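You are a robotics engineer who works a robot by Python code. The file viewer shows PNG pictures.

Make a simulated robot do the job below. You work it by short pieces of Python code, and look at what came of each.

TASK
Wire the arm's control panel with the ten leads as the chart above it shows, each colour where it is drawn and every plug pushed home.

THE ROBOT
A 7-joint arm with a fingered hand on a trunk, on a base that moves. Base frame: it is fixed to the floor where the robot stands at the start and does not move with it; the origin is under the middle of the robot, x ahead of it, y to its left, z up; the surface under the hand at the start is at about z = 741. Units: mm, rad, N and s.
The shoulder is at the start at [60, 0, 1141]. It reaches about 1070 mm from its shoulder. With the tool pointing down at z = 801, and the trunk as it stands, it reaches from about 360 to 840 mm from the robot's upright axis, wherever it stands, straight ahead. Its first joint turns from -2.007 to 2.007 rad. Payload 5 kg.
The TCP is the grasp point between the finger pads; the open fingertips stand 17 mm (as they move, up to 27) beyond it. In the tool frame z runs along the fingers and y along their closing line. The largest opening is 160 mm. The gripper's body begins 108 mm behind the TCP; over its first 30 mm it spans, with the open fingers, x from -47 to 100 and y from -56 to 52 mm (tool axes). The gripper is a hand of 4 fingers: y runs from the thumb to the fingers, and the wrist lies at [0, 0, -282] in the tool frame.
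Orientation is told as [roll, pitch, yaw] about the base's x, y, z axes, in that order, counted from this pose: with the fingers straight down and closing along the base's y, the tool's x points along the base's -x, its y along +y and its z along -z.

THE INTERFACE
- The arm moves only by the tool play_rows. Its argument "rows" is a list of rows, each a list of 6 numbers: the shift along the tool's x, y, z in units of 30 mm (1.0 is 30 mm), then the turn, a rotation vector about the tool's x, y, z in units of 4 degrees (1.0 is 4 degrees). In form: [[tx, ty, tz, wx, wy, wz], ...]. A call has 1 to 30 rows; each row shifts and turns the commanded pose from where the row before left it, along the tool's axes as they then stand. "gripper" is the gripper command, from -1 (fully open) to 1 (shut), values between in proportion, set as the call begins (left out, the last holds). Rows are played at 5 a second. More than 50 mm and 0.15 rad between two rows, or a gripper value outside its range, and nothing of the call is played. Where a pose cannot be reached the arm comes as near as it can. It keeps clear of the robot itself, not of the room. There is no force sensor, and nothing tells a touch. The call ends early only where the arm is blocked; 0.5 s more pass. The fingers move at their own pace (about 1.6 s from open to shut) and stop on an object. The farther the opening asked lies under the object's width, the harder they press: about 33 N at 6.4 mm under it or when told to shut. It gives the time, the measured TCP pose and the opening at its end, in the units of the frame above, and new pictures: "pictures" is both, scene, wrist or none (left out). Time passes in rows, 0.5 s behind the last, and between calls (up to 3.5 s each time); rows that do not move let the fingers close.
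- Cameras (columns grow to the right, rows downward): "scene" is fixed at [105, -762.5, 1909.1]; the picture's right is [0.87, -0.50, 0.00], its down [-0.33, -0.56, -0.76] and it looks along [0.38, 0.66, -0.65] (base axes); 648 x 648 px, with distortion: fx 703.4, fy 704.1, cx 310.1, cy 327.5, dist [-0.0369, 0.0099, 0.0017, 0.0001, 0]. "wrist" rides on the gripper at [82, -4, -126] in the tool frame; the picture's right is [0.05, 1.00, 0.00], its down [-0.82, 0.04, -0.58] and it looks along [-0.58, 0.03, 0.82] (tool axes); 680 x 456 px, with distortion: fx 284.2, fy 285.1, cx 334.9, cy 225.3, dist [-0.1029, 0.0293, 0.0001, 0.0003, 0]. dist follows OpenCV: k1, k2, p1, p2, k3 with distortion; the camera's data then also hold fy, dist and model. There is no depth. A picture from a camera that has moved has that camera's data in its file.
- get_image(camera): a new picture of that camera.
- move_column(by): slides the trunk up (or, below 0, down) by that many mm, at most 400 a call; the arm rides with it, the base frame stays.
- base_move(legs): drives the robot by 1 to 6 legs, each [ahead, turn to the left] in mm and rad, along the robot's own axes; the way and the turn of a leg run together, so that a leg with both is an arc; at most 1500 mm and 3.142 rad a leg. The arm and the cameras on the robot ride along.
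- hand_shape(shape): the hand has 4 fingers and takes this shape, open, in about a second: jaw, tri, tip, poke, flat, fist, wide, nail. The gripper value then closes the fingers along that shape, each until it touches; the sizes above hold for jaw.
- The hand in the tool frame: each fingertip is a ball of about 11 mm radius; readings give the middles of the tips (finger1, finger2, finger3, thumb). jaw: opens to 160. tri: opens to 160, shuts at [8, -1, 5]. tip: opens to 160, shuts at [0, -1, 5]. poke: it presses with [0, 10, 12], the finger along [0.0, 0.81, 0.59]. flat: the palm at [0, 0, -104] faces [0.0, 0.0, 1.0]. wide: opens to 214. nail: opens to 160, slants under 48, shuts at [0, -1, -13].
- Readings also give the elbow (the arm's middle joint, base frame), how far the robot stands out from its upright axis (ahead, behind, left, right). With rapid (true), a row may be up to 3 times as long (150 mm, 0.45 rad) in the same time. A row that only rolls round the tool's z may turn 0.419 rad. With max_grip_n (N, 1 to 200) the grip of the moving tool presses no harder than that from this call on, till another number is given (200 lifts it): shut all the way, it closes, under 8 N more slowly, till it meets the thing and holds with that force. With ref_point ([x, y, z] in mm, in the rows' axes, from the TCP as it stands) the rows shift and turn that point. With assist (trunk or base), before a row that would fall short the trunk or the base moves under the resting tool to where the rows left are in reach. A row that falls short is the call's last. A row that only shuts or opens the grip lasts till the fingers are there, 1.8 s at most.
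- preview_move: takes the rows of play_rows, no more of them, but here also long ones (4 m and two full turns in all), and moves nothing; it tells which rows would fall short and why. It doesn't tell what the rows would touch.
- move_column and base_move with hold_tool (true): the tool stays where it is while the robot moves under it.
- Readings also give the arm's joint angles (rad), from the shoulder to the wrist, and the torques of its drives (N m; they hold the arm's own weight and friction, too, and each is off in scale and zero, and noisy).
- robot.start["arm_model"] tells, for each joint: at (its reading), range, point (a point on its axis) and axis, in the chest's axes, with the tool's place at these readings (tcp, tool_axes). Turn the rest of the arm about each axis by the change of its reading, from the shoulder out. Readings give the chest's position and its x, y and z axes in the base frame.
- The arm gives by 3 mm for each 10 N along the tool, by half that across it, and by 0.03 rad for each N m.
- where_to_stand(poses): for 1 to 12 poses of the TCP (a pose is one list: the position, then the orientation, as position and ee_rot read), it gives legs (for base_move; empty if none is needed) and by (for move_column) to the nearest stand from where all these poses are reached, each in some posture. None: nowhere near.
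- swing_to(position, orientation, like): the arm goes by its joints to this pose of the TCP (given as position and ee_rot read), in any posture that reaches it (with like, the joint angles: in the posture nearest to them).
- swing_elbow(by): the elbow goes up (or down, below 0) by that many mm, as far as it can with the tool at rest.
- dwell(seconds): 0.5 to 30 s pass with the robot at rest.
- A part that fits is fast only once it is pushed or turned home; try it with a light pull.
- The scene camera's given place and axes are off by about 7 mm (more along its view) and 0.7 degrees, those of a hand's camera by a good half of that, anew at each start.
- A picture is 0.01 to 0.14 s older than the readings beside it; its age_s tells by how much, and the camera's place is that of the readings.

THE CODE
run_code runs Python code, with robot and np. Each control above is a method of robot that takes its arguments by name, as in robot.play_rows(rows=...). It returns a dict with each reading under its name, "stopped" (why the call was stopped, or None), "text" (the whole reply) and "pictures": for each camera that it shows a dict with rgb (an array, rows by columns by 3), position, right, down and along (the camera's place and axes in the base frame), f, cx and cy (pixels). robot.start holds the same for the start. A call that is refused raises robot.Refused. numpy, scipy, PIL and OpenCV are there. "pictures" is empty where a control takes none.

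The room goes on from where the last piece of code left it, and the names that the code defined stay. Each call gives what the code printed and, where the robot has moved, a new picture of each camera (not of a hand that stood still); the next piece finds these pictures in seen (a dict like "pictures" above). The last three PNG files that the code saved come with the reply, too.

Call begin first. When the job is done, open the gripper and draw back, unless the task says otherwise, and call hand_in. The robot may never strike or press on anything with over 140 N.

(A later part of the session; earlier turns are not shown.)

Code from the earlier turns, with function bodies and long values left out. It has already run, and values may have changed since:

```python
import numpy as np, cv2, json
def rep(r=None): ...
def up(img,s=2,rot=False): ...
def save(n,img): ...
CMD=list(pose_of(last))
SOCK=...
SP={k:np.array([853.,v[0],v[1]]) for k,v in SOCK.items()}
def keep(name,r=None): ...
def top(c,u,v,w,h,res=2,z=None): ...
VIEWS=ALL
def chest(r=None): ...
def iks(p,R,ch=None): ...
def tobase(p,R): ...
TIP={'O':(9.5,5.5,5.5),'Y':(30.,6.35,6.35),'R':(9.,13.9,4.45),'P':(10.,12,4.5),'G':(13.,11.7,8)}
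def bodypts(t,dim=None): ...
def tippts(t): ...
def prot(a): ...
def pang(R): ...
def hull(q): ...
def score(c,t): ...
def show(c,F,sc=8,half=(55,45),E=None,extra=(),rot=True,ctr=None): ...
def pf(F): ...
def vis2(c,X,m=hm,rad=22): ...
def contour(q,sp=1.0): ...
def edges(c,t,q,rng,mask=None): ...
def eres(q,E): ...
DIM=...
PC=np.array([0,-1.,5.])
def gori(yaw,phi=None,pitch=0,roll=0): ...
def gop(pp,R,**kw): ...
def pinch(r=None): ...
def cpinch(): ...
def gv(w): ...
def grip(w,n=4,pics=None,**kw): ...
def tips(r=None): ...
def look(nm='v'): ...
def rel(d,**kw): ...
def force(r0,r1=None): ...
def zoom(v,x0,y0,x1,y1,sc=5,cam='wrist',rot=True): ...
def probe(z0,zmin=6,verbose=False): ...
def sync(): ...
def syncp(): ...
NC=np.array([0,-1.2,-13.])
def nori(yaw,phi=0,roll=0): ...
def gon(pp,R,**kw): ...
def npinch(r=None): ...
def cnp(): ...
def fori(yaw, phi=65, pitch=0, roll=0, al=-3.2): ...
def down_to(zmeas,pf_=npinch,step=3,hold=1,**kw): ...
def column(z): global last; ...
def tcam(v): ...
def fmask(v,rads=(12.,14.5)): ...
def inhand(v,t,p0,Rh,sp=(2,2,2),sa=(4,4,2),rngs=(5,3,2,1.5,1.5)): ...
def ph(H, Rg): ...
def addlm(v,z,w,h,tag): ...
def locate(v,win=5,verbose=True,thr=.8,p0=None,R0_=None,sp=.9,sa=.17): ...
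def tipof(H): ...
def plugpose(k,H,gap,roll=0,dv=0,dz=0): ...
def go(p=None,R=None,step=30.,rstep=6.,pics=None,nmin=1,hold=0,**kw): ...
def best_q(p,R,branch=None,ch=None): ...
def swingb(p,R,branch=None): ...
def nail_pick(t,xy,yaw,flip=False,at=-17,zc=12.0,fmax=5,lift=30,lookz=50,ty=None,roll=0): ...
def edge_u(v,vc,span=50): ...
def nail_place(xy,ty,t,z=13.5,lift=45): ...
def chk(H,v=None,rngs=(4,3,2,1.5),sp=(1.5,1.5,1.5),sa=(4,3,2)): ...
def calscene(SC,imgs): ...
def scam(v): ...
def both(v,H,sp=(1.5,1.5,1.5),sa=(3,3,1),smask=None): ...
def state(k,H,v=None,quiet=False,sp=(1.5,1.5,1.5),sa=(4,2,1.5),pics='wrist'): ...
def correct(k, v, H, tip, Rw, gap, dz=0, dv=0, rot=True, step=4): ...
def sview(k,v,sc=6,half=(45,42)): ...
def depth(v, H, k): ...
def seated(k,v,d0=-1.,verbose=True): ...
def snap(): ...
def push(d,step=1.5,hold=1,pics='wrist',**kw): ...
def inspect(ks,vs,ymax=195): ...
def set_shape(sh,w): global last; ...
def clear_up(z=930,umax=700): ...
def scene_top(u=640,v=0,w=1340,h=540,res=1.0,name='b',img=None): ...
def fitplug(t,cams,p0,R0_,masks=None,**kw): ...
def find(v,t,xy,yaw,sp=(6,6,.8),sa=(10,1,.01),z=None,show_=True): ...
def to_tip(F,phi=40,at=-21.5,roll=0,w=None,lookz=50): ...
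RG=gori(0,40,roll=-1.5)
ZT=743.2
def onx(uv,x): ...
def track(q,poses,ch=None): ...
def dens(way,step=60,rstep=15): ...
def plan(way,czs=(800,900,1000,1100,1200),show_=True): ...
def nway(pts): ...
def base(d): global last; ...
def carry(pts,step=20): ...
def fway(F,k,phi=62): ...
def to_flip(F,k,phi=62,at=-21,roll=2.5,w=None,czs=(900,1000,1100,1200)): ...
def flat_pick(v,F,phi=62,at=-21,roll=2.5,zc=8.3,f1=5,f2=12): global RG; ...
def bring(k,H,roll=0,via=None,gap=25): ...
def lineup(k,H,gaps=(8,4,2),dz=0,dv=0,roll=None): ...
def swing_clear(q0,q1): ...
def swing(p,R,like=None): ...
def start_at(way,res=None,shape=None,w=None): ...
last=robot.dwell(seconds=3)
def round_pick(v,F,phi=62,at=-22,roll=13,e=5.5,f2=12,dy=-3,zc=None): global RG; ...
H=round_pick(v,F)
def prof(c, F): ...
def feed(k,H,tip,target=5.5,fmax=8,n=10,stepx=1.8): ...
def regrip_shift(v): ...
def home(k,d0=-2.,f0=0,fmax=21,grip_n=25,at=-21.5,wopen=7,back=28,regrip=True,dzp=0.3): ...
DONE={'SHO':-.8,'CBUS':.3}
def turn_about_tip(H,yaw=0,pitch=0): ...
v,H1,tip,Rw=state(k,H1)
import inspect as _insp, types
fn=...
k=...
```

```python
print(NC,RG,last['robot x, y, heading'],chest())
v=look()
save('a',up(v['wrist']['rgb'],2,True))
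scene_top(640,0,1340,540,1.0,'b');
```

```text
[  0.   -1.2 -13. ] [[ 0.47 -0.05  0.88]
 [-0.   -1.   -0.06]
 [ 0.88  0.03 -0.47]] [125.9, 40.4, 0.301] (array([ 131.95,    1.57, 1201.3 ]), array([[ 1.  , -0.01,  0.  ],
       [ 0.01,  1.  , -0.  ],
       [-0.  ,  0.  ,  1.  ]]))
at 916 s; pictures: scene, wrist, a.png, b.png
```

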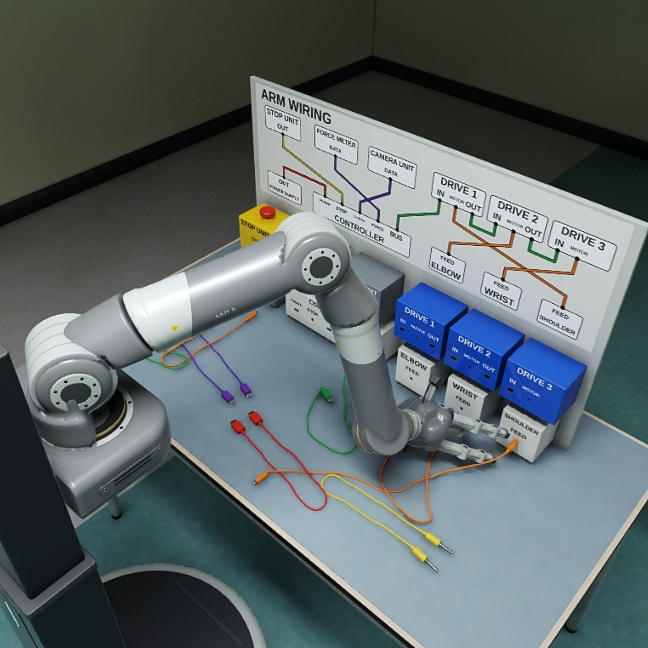

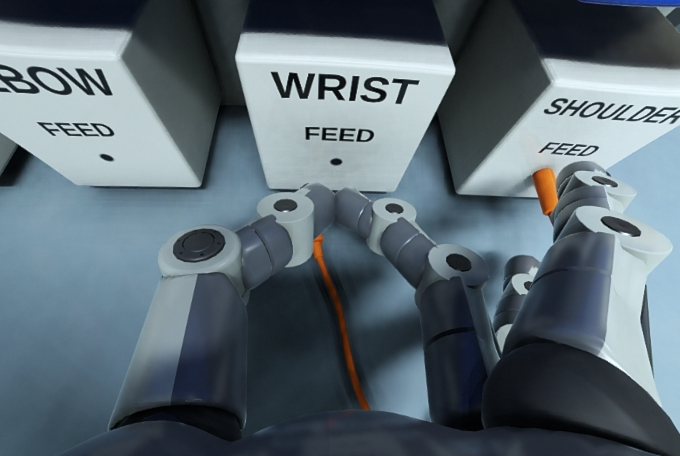

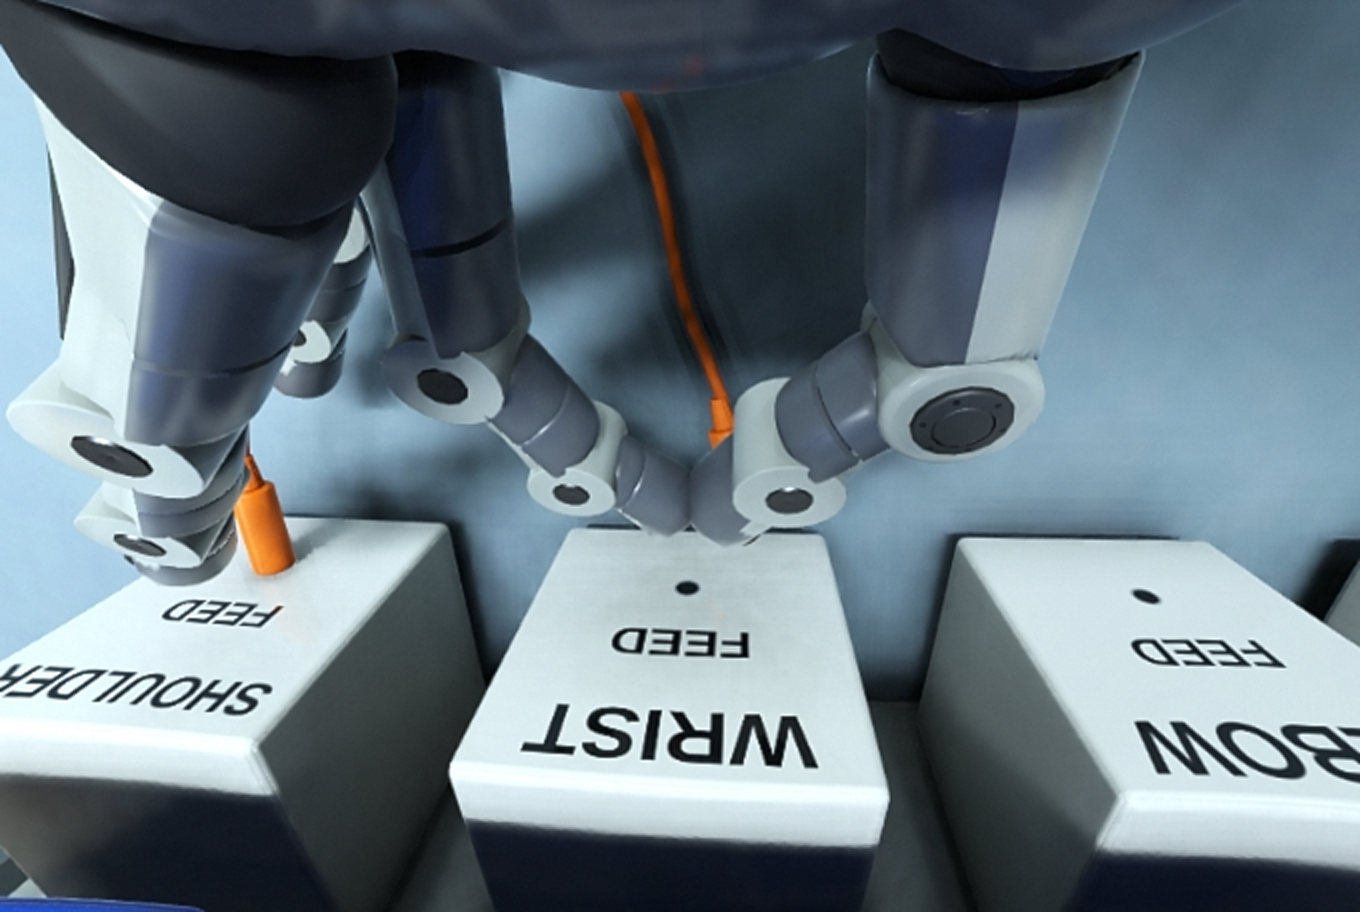

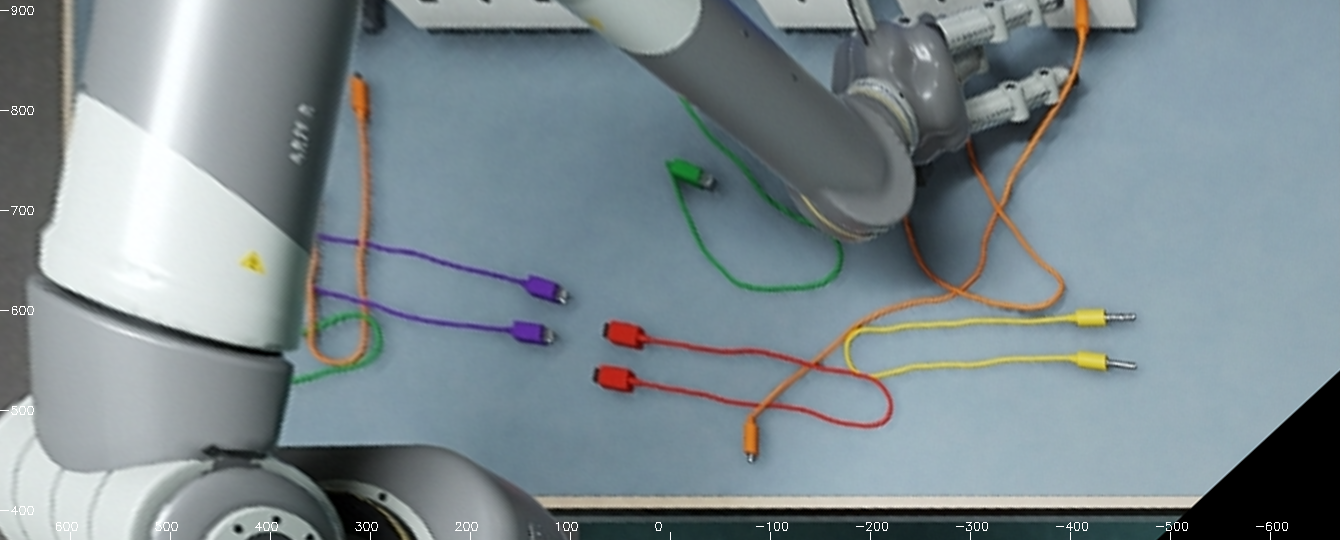

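```python
sync()
rel([-50,0,25],step=10)
grip(28,2,max_grip_n=200)
go(np.array([720,-290,900.]),fori(0,40),step=20,pics='both',hold=2);v=keep('v');rep()
save('a',top(v['cam'],700,-280,420,380,2.2))
scene_top(640,-200,700,540,1.5,'b');
```

```text
t=921 p [ 718.92 -291.73  900.5 ] yaw 177.6 tilt -40.0 roll 2.3 open 27.1 stop None q [0.377, 0.719, -0.346, 2.117, -0.838, -0.717, 2.342]
at 921 s; pictures: scene, wrist, a.png, b.png
```

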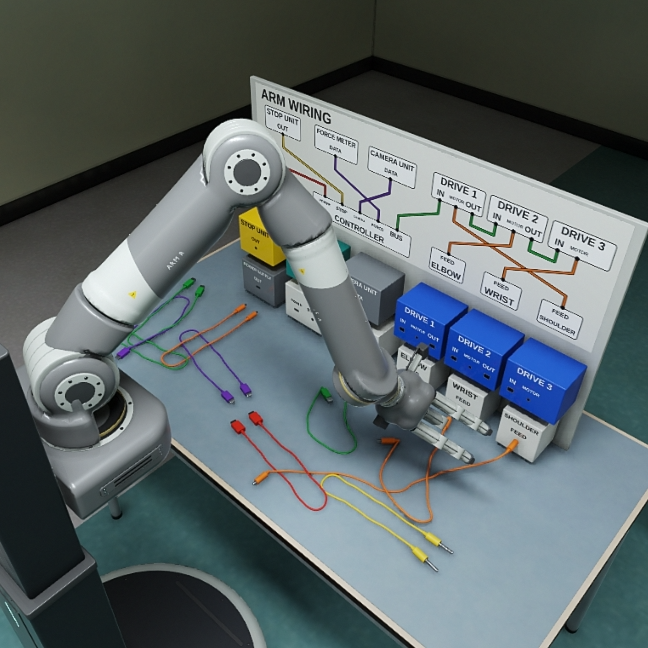

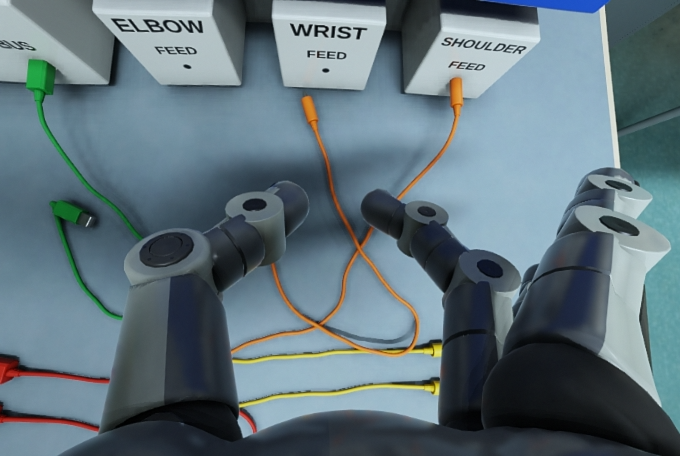

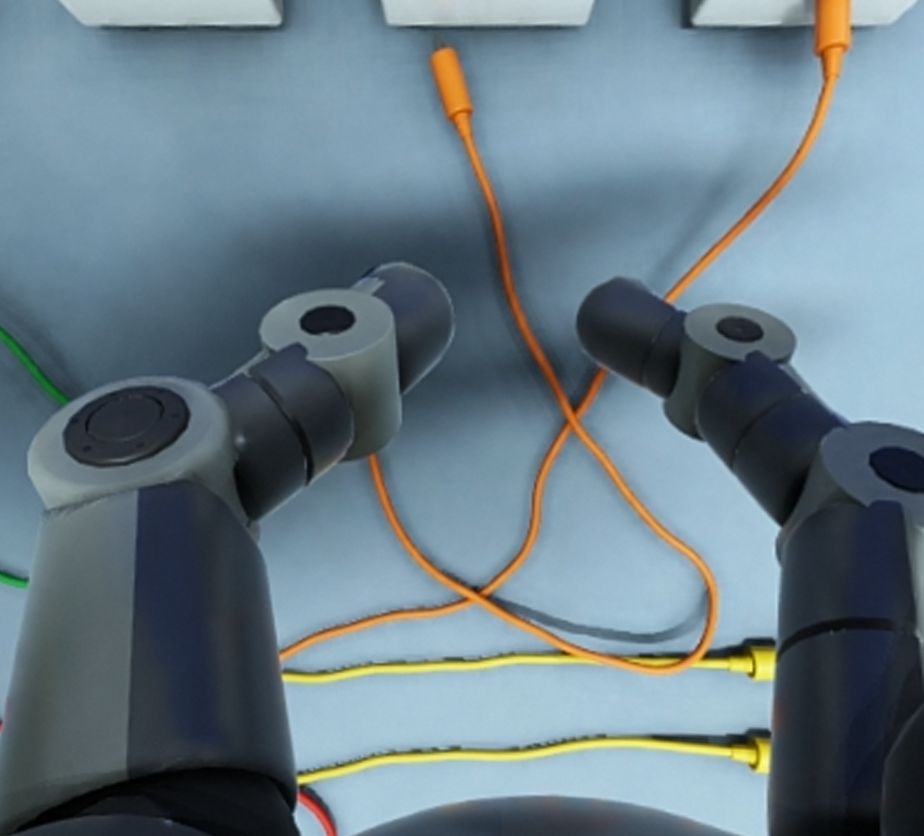

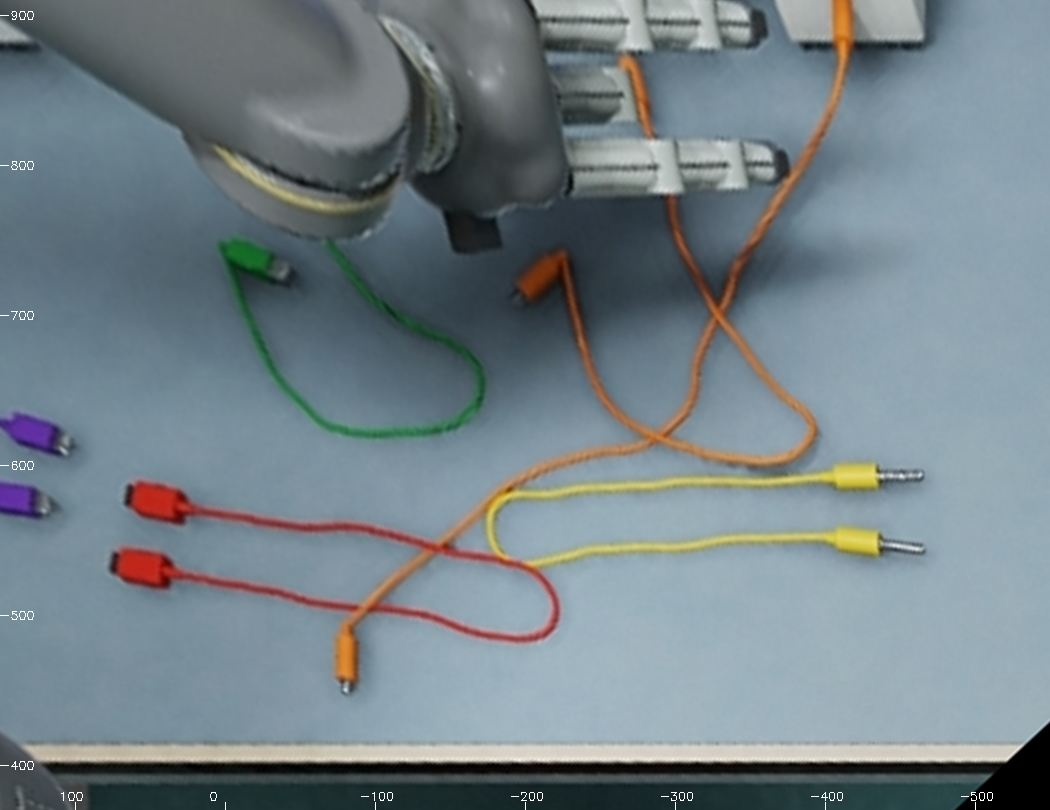

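```python
pts=[(726,-211,160,-50),(726,-211,12,-50),(720,-211,130,-50),(500,-200,470,0),(490,-150,70,30),(435,-330,40,72),(424,-400,13,72)]
way=nway(pts);res=plan(way,czs=(1000,1100,1200,1300,1400))
Fq=dict(p=np.array([424+17*np.cos(np.radians(-108)),-416,749]),R=prot([-108,0,0]))
plan(fway(Fq,'WRI'),(900,1000,1100,1200));
```

```text
plan cz 1000 margin -0.10 q6min 0.68 [ 0.39  0.48 -0.    1.59 -2.79 -1.26  2.42] [ 1.06  0.47 -0.    2.07 -2.96 -0.69 -0.55]
plan cz 1100 margin -0.19 q6min 0.35 [ 0.36  0.6  -0.04  1.67 -2.84 -1.01  2.31] [ 1.06  0.69  0.    2.06 -3.03 -0.45 -0.62]
plan cz 1200 margin 0.19 q6min 1.06 [ 0.48  0.85 -0.    2.26  1.84 -1.27  1.87] [ 0.6   1.2  -0.    1.73 -0.32 -1.06  1.96]
plan cz 1100 margin 0.07 q6min 0.96 [ 0.48  0.56 -0.    2.35  1.95 -1.27  1.64] [ 0.6   0.96 -0.    1.87 -0.39 -0.96  2.  ]
at 921 s; pictures: none, as the robot has not moved
```

```python
for y0,y1,y2,y3 in [(-50,0,30,72),(-50,-50,30,72),(130,180,220,252),(130,130,220,252)]:
  for hi in [(520,-200,480),(450,-300,400)]:
    pts=[(726,-211,160,y0),(726,-211,12,y0),(720,-211,130,y0),hi+(y1,),(490,-170,70,y2),(435,-330,40,y3),(424,-400,13,y3)]
    print(y0,y1,hi);res=plan(nway(pts),czs=(900,1000,1100,1200,1300,1400))
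```

```text
-50 0 (520, -200, 480)
plan cz 900 margin -0.02 q6min 0.97 [ 0.39  0.4  -0.    1.44 -2.69 -1.54  2.52] [ 1.06  0.28  0.    2.02 -2.88 -0.97 -0.47]
plan cz 1000 margin -0.10 q6min 0.68 [ 0.39  0.48 -0.    1.59 -2.79 -1.26  2.42] [ 1.06  0.47 -0.    2.07 -2.96 -0.69 -0.55]
-50 0 (450, -300, 400)
plan cz 900 margin -0.02 q6min 0.97 [ 0.39  0.4  -0.    1.44 -2.69 -1.54  2.52] [ 1.06  0.28  0.    2.02 -2.88 -0.97 -0.47]
plan cz 1000 margin -0.10 q6min 0.68 [ 0.39  0.48 -0.    1.59 -2.79 -1.26  2.42] [ 1.06  0.47 -0.    2.07 -2.96 -0.69 -0.55]
-50 -50 (520, -200, 480)
plan cz 900 margin -0.06 q6min 0.97 [ 0.39  0.4  -0.    1.44 -2.69 -1.54  2.52] [ 1.06  0.28  0.    2.02 -2.88 -0.97 -0.47]
plan cz 1000 margin -0.10 q6min 0.68 [ 0.39  0.48 -0.    1.59 -2.79 -1.26  2.42] [ 1.06  0.47 -0.    2.07 -2.96 -0.69 -0.55]
-50 -50 (450, -300, 400)
plan cz 900 margin -0.02 q6min 0.97 [ 0.39  0.4  -0.    1.44 -2.69 -1.54  2.52] [ 1.06  0.28  0.    2.02 -2.88 -0.97 -0.47]
plan cz 1000 margin -0.10 q6min 0.68 [ 0.39  0.48 -0.    1.59 -2.79 -1.26  2.42] [ 1.06  0.47 -0.    2.07 -2.96 -0.69 -0.55]
130 180 (520, -200, 480)
plan cz 1000 margin 0.16 q6min 0.69 [ 0.39  0.47 -0.    1.6  -0.35  1.26  1.71] [ 1.06  0.47 -0.    2.07 -0.18  0.7  -0.91]
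plan cz 900 margin 0.13 q6min 0.97 [ 0.39  0.4  -0.    1.45 -0.45  1.54  1.61] [ 1.06  0.29 -0.    2.02 -0.26  0.97 -0.99]
130 180 (450, -300, 400)
plan cz 1000 margin 0.16 q6min 0.69 [ 0.39  0.47 -0.    1.6  -0.35  1.26  1.71] [ 1.06  0.47 -0.    2.07 -0.18  0.7  -0.91]
plan cz 900 margin 0.15 q6min 0.97 [ 0.39  0.4  -0.    1.45 -0.45  1.54  1.61] [ 1.06  0.29 -0.    2.02 -0.26  0.97 -0.99]
130 130 (520, -200, 480)
plan cz 1000 margin 0.16 q6min 0.69 [ 0.39  0.47 -0.    1.6  -0.35  1.26  1.71] [ 1.06  0.47 -0.    2.07 -0.18  0.7  -0.91]
plan cz 900 margin 0.13 q6min 0.97 [ 0.39  0.4  -0.    1.45 -0.45  1.54  1.61] [ 1.06  0.29 -0.    2.02 -0.26  0.97 -0.99]
130 130 (450, -300, 400)
plan cz 1000 margin 0.16 q6min 0.69 [ 0.39  0.47 -0.    1.6  -0.35  1.26  1.71] [ 1.06  0.47 -0.    2.07 -0.18  0.7  -0.91]
plan cz 900 margin 0.14 q6min 0.97 [ 0.39  0.4  -0.    1.45 -0.45  1.54  1.61] [ 1.06  0.29 -0.    2.02 -0.26  0.97 -0.99]
at 921 s; pictures: none, as the robot has not moved
```

```python
pts=[(726,-211,160,130),(726,-211,12,130),(720,-211,130,130),(520,-200,480,180),(490,-170,70,220),(435,-330,40,252),(424,-400,13,252)]
way=nway(pts);res=plan(way,czs=(1000,))
rel([-40,0,20])
start_at(way,res,'nail',24)
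F=nail_pick('O',(715,-198),130)
```

```text
plan cz 1000 margin 0.16 q6min 0.69 [ 0.39  0.47 -0.    1.6  -0.35  1.26  1.71] [ 1.06  0.47 -0.    2.07 -0.18  0.7  -0.91]
plan cz 1000 margin -0.69 q6min 0.69 [ 0.39  0.47 -0.    1.6  -2.79 -1.26 -0.73] [ 1.06  0.47 -0.    2.07 -2.96 -0.7  -3.69]
swing [0.342, 0.531, -0.068, 1.648, -0.265, 1.133, 1.719] [ 0.02 -0.4  -1.3 ] [0.09 0.07 0.19]
O p [ 713.03 -200.16  748.98] ang [134.    -0.27   0.  ] dim [27.9 12.  12.   0.7] n 111 108 mad 0.04 sd [0.23 0.24 0.49 0.25 0.91 0.01]
down 12.5 [-0.56 -0.11  1.96]
shut 10.0
up 8.6
at 942 s; pictures: scene, wrist, a.png
```

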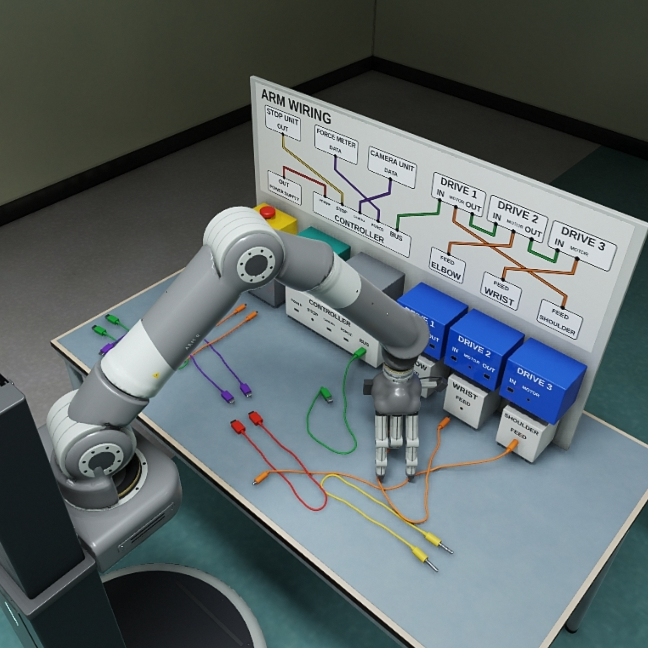

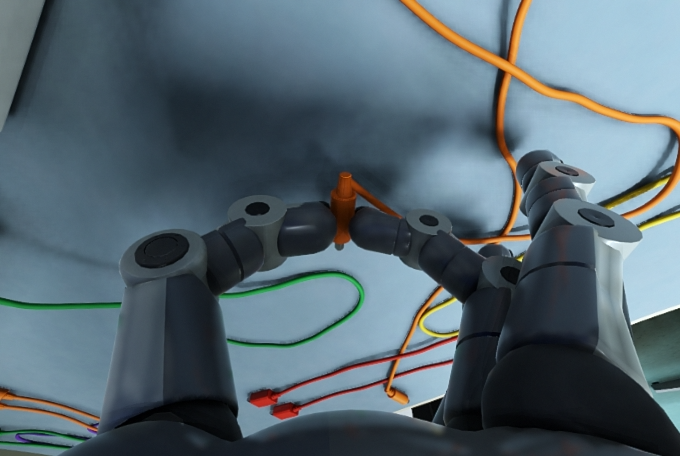

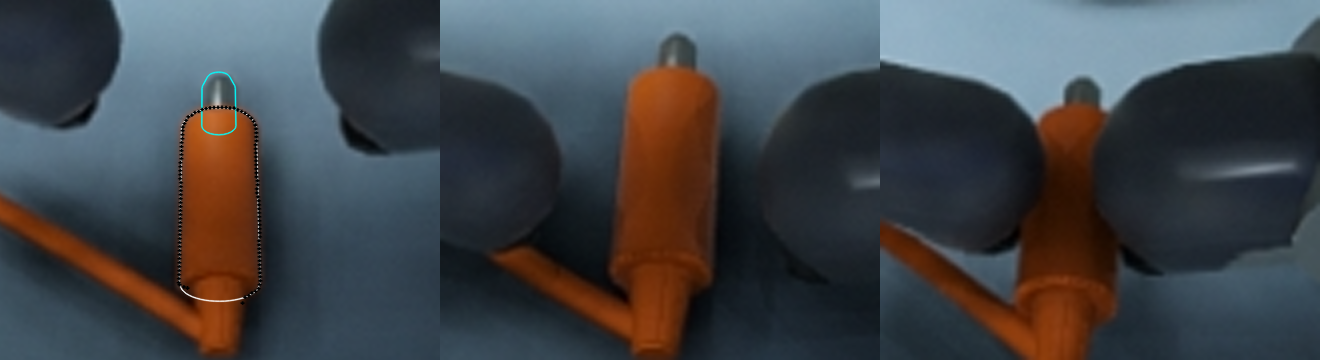

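```python
carry([(726,-211,45,134),(720,-211,130,134),(520,-200,480,180)]);v=look()
scene_top(640,-200,700,540,1.5,'b');
```

```text
carried [0.452, -0.112, -0.103, 1.648, -0.651, 1.962, 0.387] 8.5
at 950 s; pictures: scene, wrist, b.png
```

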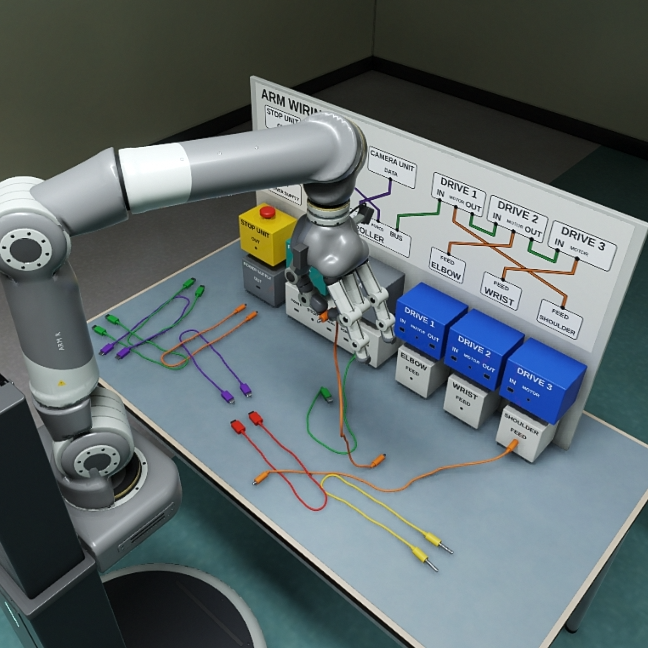

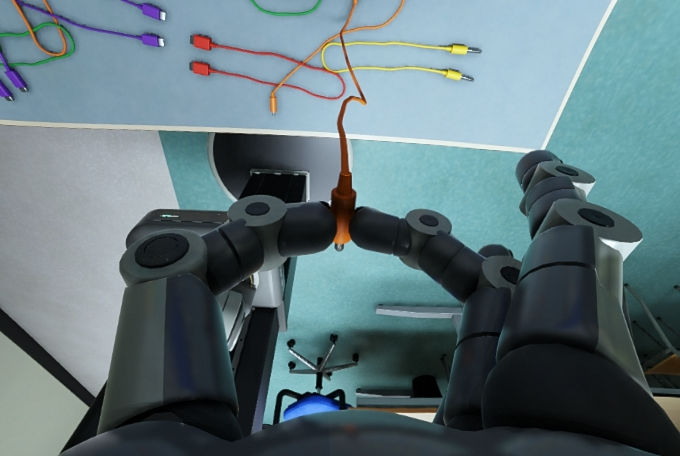

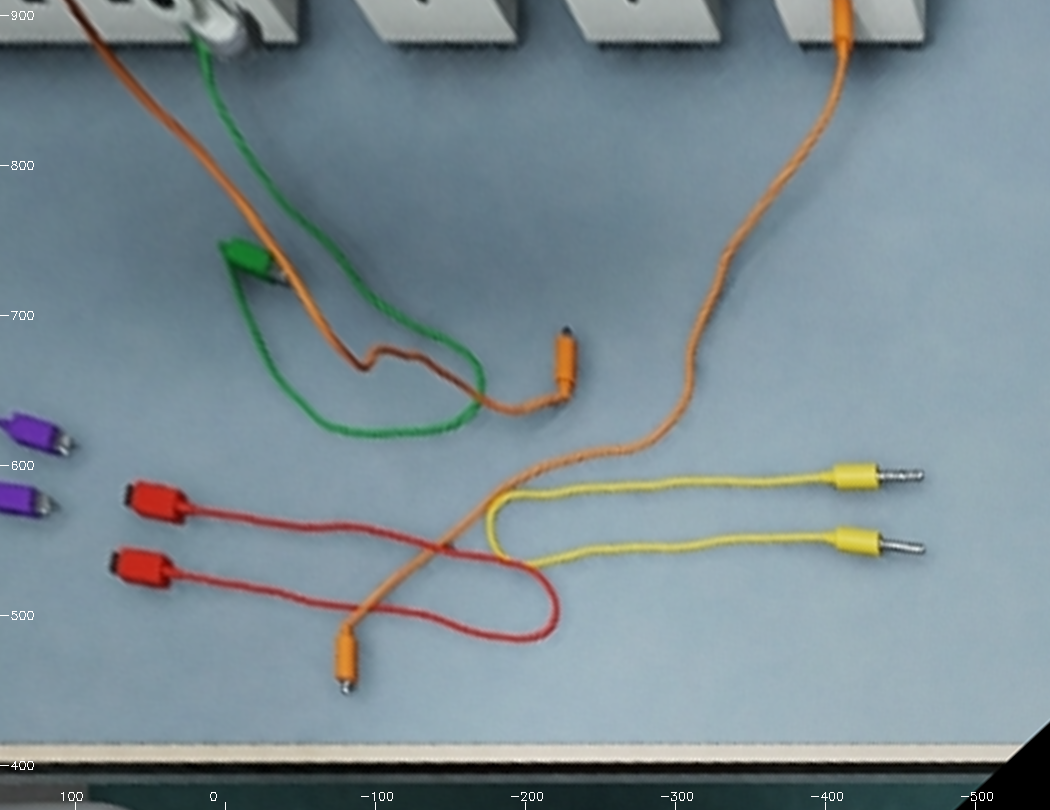

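```python
Fq=dict(p=np.array([424+17*np.cos(np.radians(-108)),-566,749]),R=prot([-108,0,0]))
plan(fway(Fq,'WRI'),(900,1000,1100,1200));
pts=[(520,-200,480,180),(460,-220,420,200),(425,-300,300,230),(415,-420,170,245),(420,-520,55,252),(424,-550,35,252)]
mg,s6,qs=track(np.array(last['joint angles']),dens(nway(pts)),chest());print(mg,s6)
if mg>0:
    carry(pts,step=16);v=look();scene_top(640,-300,700,540,1.5,'b');
```

```text
plan cz 1200 margin 0.29 q6min 1.06 [ 0.78  0.91 -0.    2.01  1.62 -1.19  1.63] [ 0.6   1.2  -0.    1.73 -0.31 -1.06  1.96]
plan cz 1100 margin 0.17 q6min 0.97 [ 0.78  0.66 -0.    2.09  1.71 -1.14  1.42] [ 0.6   0.96 -0.    1.88 -0.39 -0.97  2.  ]
0.0925508509166108 0.8768576045803309
carried [0.976, 0.791, -0.29, 1.597, 0.044, 0.934, -1.304] 8.5
at 962 s; pictures: scene, wrist, b.png
```

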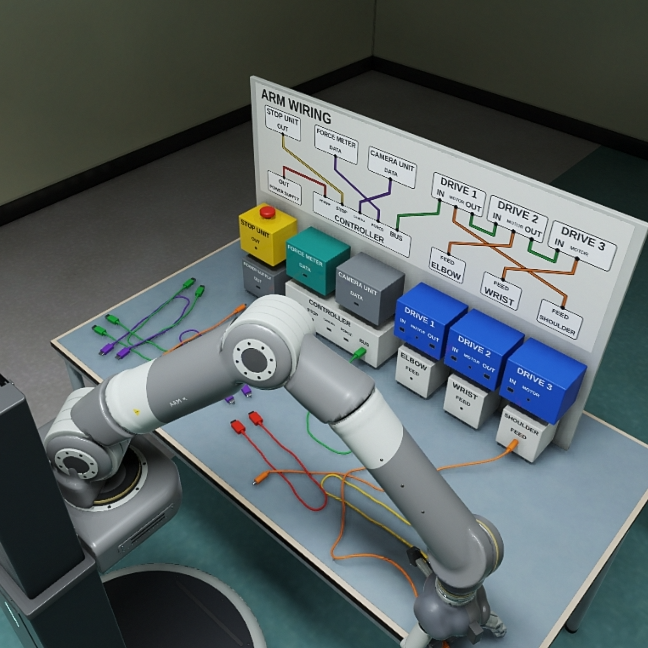

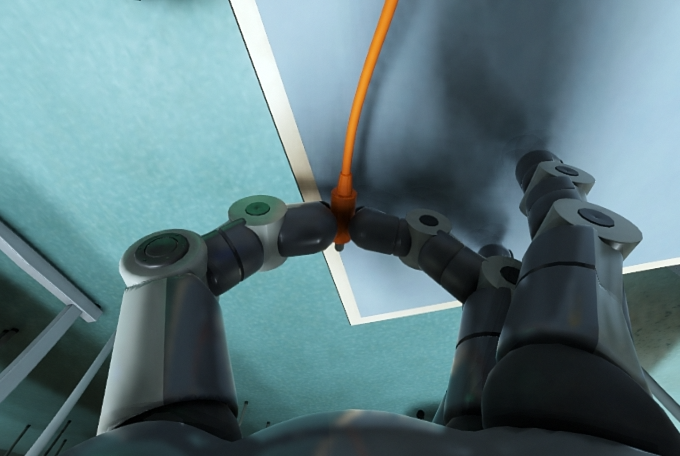

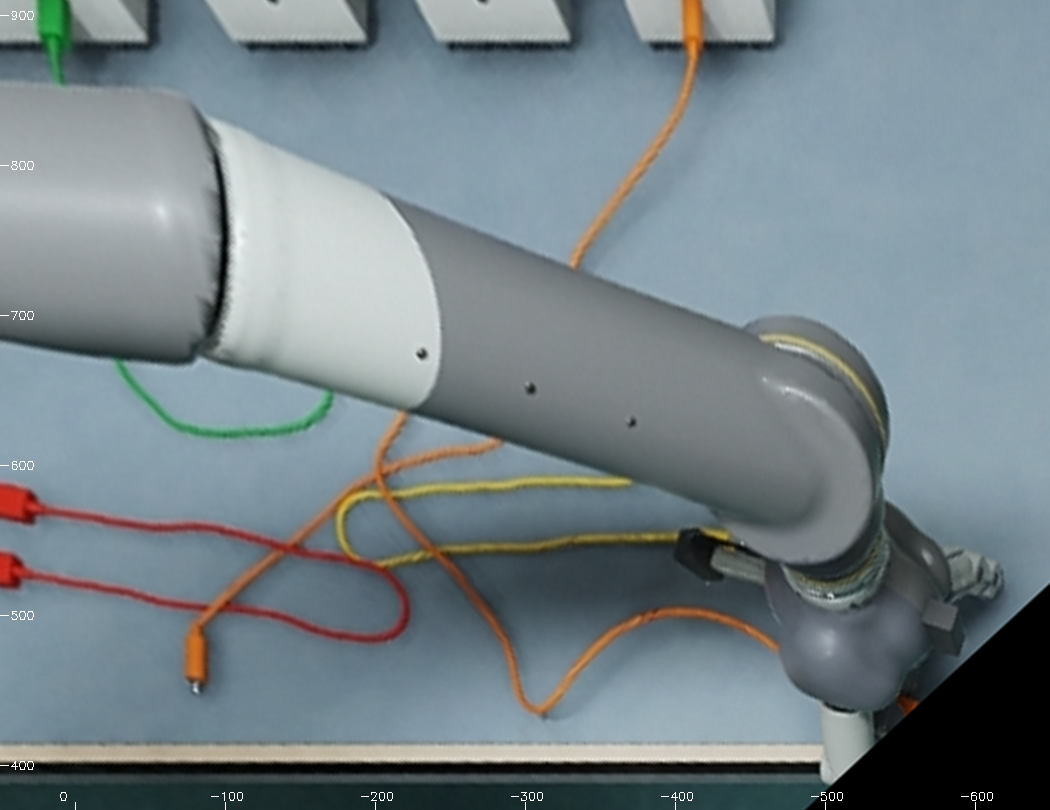

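```python
syncp();gon([426,-552,ZT+28],nori(252),step=12,hold=1)
rel(np.r_[426,-552,ZT+13.5]-npinch(),step=3,hold=1,pics='wrist');a=keep('x')
grip(22,6,max_grip_n=200,pics='wrist');b=keep('x');go(hold=5,pics='wrist');c=keep('x')
save('a',np.hstack([zoom(w,270,130,410,280,3.2) if False else zoom(w,270,130,410,280,3) for w in (a,b,c)]))
F=find(c,'O',(421,-568),-108)
```

```text
O p [ 426.2  -567.74  750.28] ang [-119.67    0.22    0.  ] dim [27.9 12.  12.   0.7] n 131 118 mad 0.16 sd [0.1  0.29 0.34 0.27 0.82 0.01]
at 968 s; pictures: scene, wrist, a.png
```

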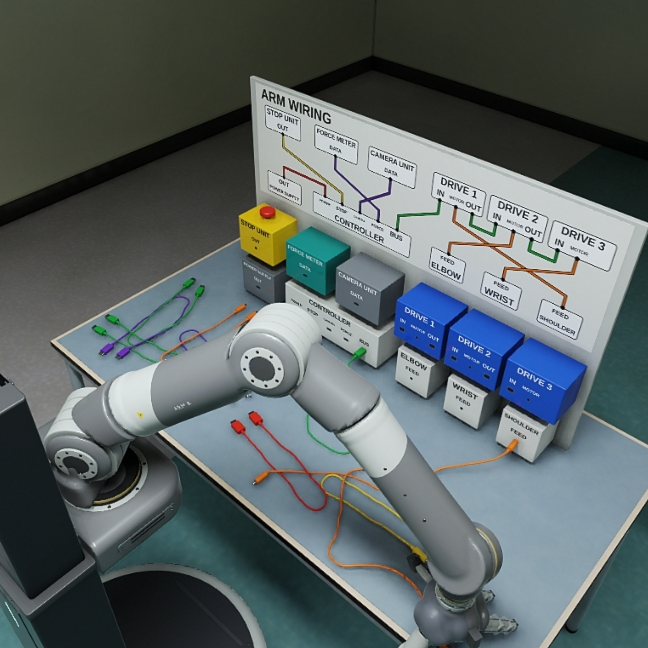

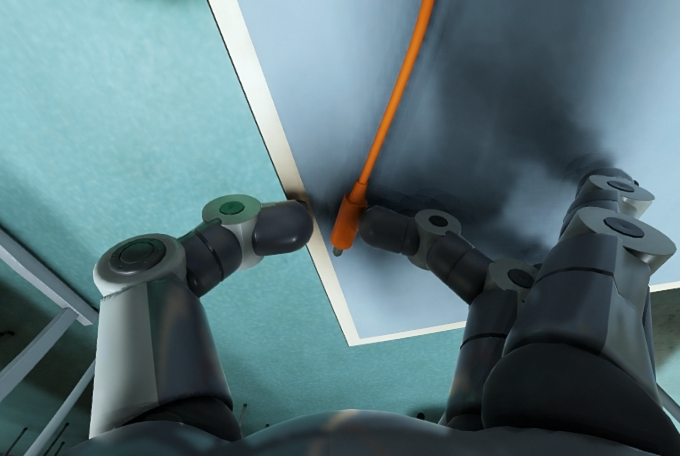

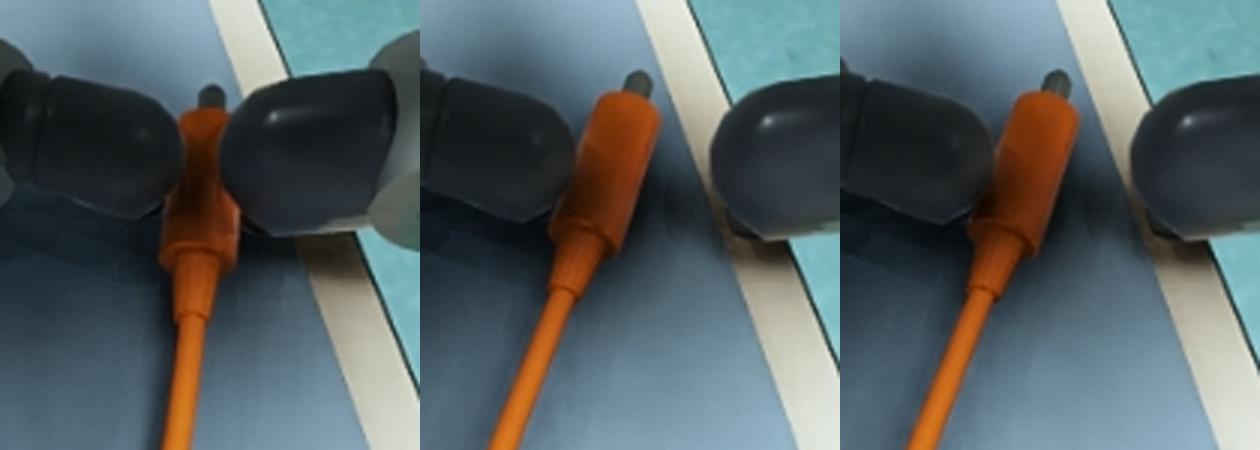

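```python
rel([0,0,3],step=3)
for w in (30,40,50): grip(w,2)
rel([0,0,35],step=8,hold=3,pics='both');syncp();v=keep('x')
save('a',top(v['cam'],470,-520,260,200,4))
F=find(v,'O',(432,-568),-120)
```

```text
O p [ 429.65 -570.18  749.09] ang [-120.24   -0.09   -0.  ] dim [27.9 12.  12.   0.7] n 113 113 mad 0.16 sd [0.1  0.29 0.47 0.33 0.92 0.01]
at 973 s; pictures: scene, wrist, a.png
```

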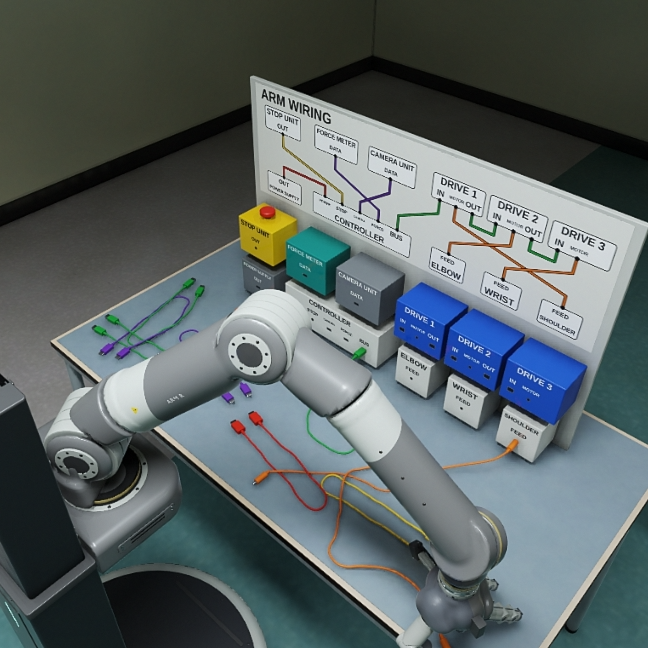

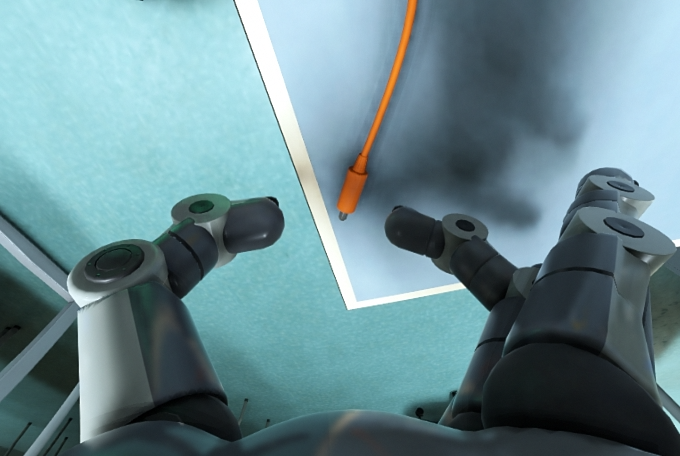

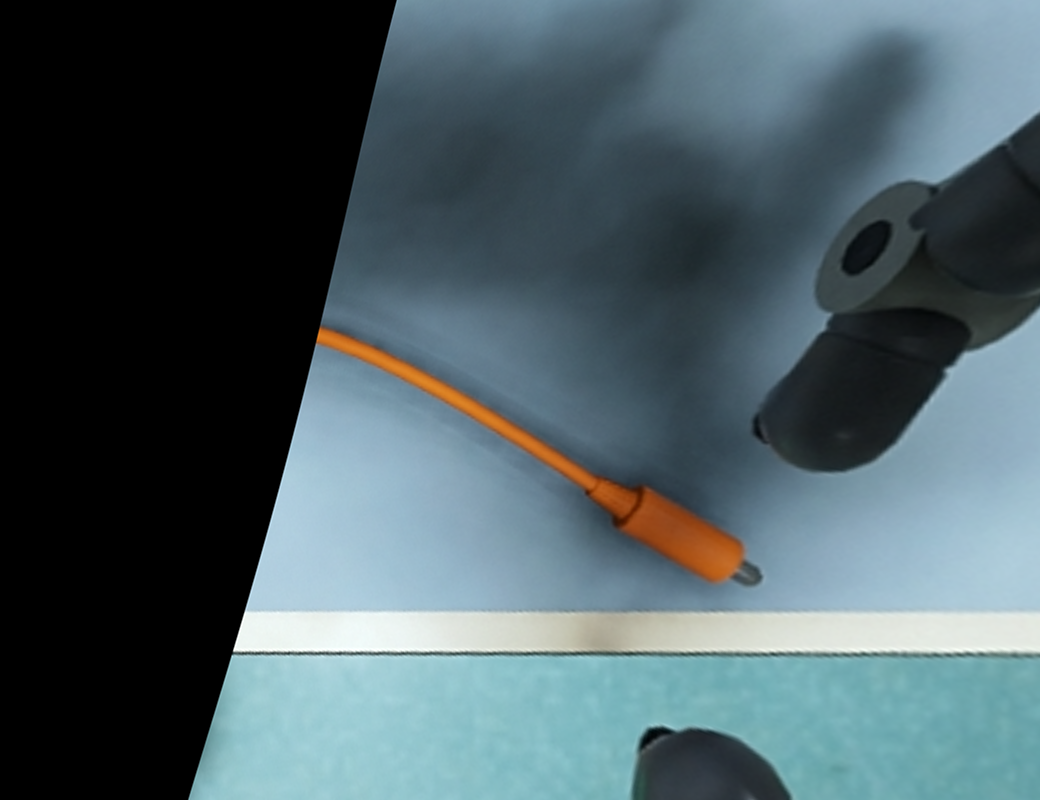

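```python
F=nail_pick('O',F['p'],-120,ty=240,lift=12)
v=nail_place((415.5,-557),250,'O')
F=find(v,'O',(414,-573),-114)
save('b',top(v['cam'],450,-540,200,140,4))
```

```text
O p [ 429.74 -570.31  749.35] ang [-120.16    0.12   -0.  ] dim [27.9 12.  12.   0.7] n 114 113 mad 0.09 sd [0.16 0.27 0.47 0.26 0.91 0.01]
down 10.9 [ 0.56 -0.39 -0.61]
shut 5.0
up 5.0
O p [ 406.64 -575.23  749.22] ang [-121.32   -0.12    0.  ] dim [27.9 12.  12.   0.7] n 107 106 mad 0.17 sd [0.14 0.3  0.53 0.31 0.93 0.01]
at 987 s; pictures: scene, wrist, a.png, b.png
```

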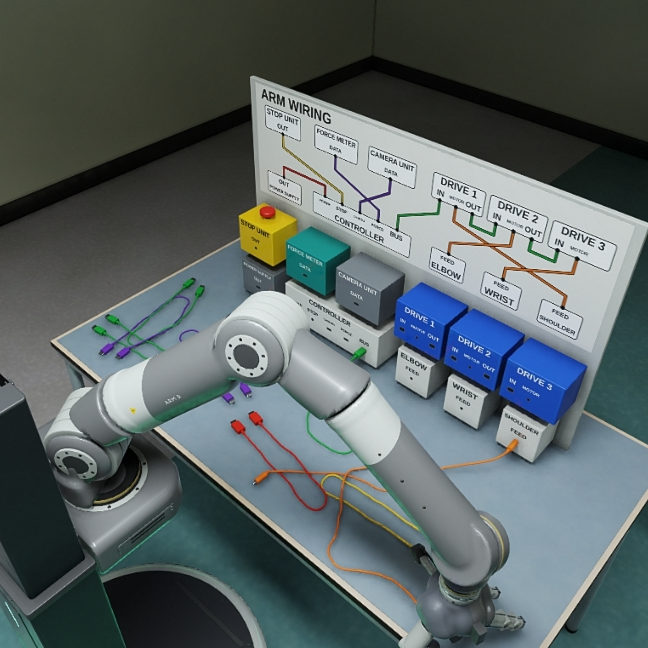

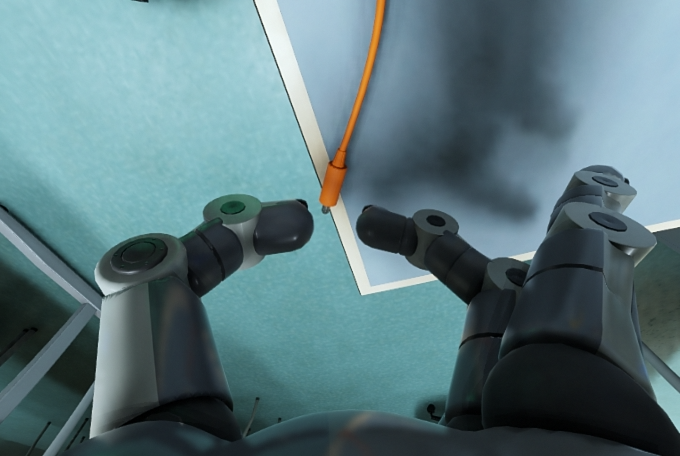

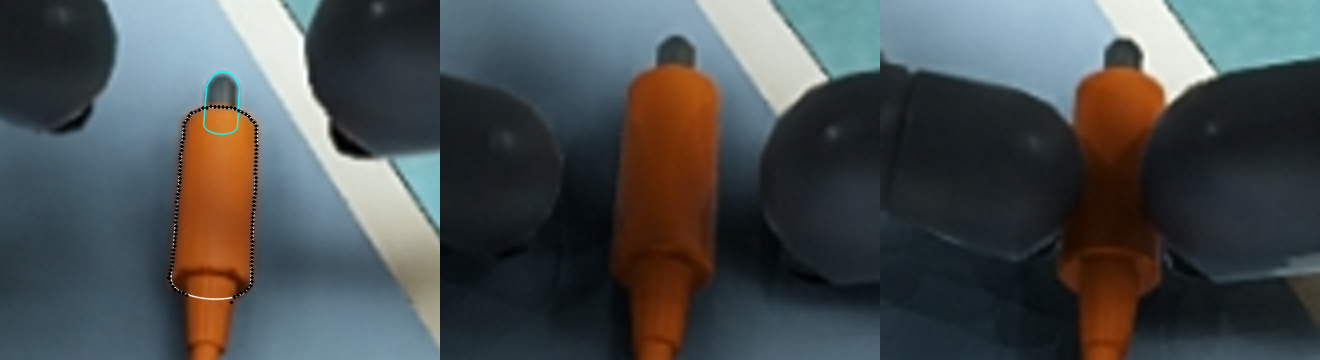

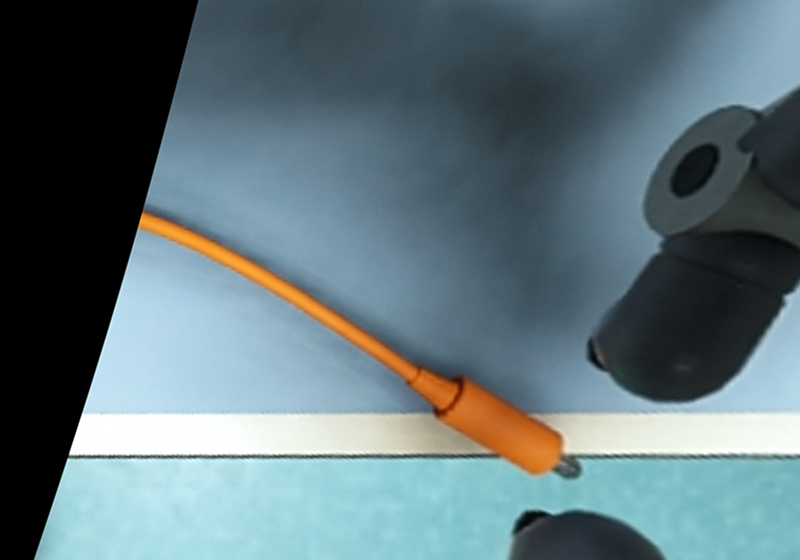

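```python
v,F=to_flip(F,'WRI',roll=8,w=34)
H=round_pick(v,F,at=-20.5,roll=13,e=4.5)
```

```text
plan cz 1200 margin 0.31 q6min 1.06 [ 0.78  0.96 -0.    1.83  1.95 -1.25  1.49] [ 0.6   1.2  -0.    1.73 -0.31 -1.06  1.96]
plan cz 1100 margin 0.19 q6min 0.97 [ 0.78  0.74 -0.    1.91  2.04 -1.26  1.33] [ 0.6   0.96 -0.    1.88 -0.39 -0.97  2.  ]
swing [0.721, 0.969, -0.07, 1.826, 1.972, -1.189, 1.464] [-0.08 -0.41  0.2 ] [ 0.13  0.09 -0.14]
O p [ 406.81 -574.57  749.52] ang [-121.32   -0.65   -0.  ] dim [27.9 12.  12.   0.7] n 105 104 mad 0.17 sd [0.17 0.3  0.55 0.3  0.94 0.01]
edge 405.9166666666667 e0 11.5 shift 8.2
down [-2.21  0.64  7.25] [ 21.29   2.25 -30.91  13.81]
shut 7.7 8.7 [-4.59  1.91  8.3 ]
up 6.8
in hand: front [16.06 -0.57 -4.96] ang [-0.12 -2.74  0.  ] n 54 53 mad 0.14 sd [0.53 0.12 0.64 0.32 1.52 0.1 ]
at 1012 s; pictures: scene, wrist, a.png
```

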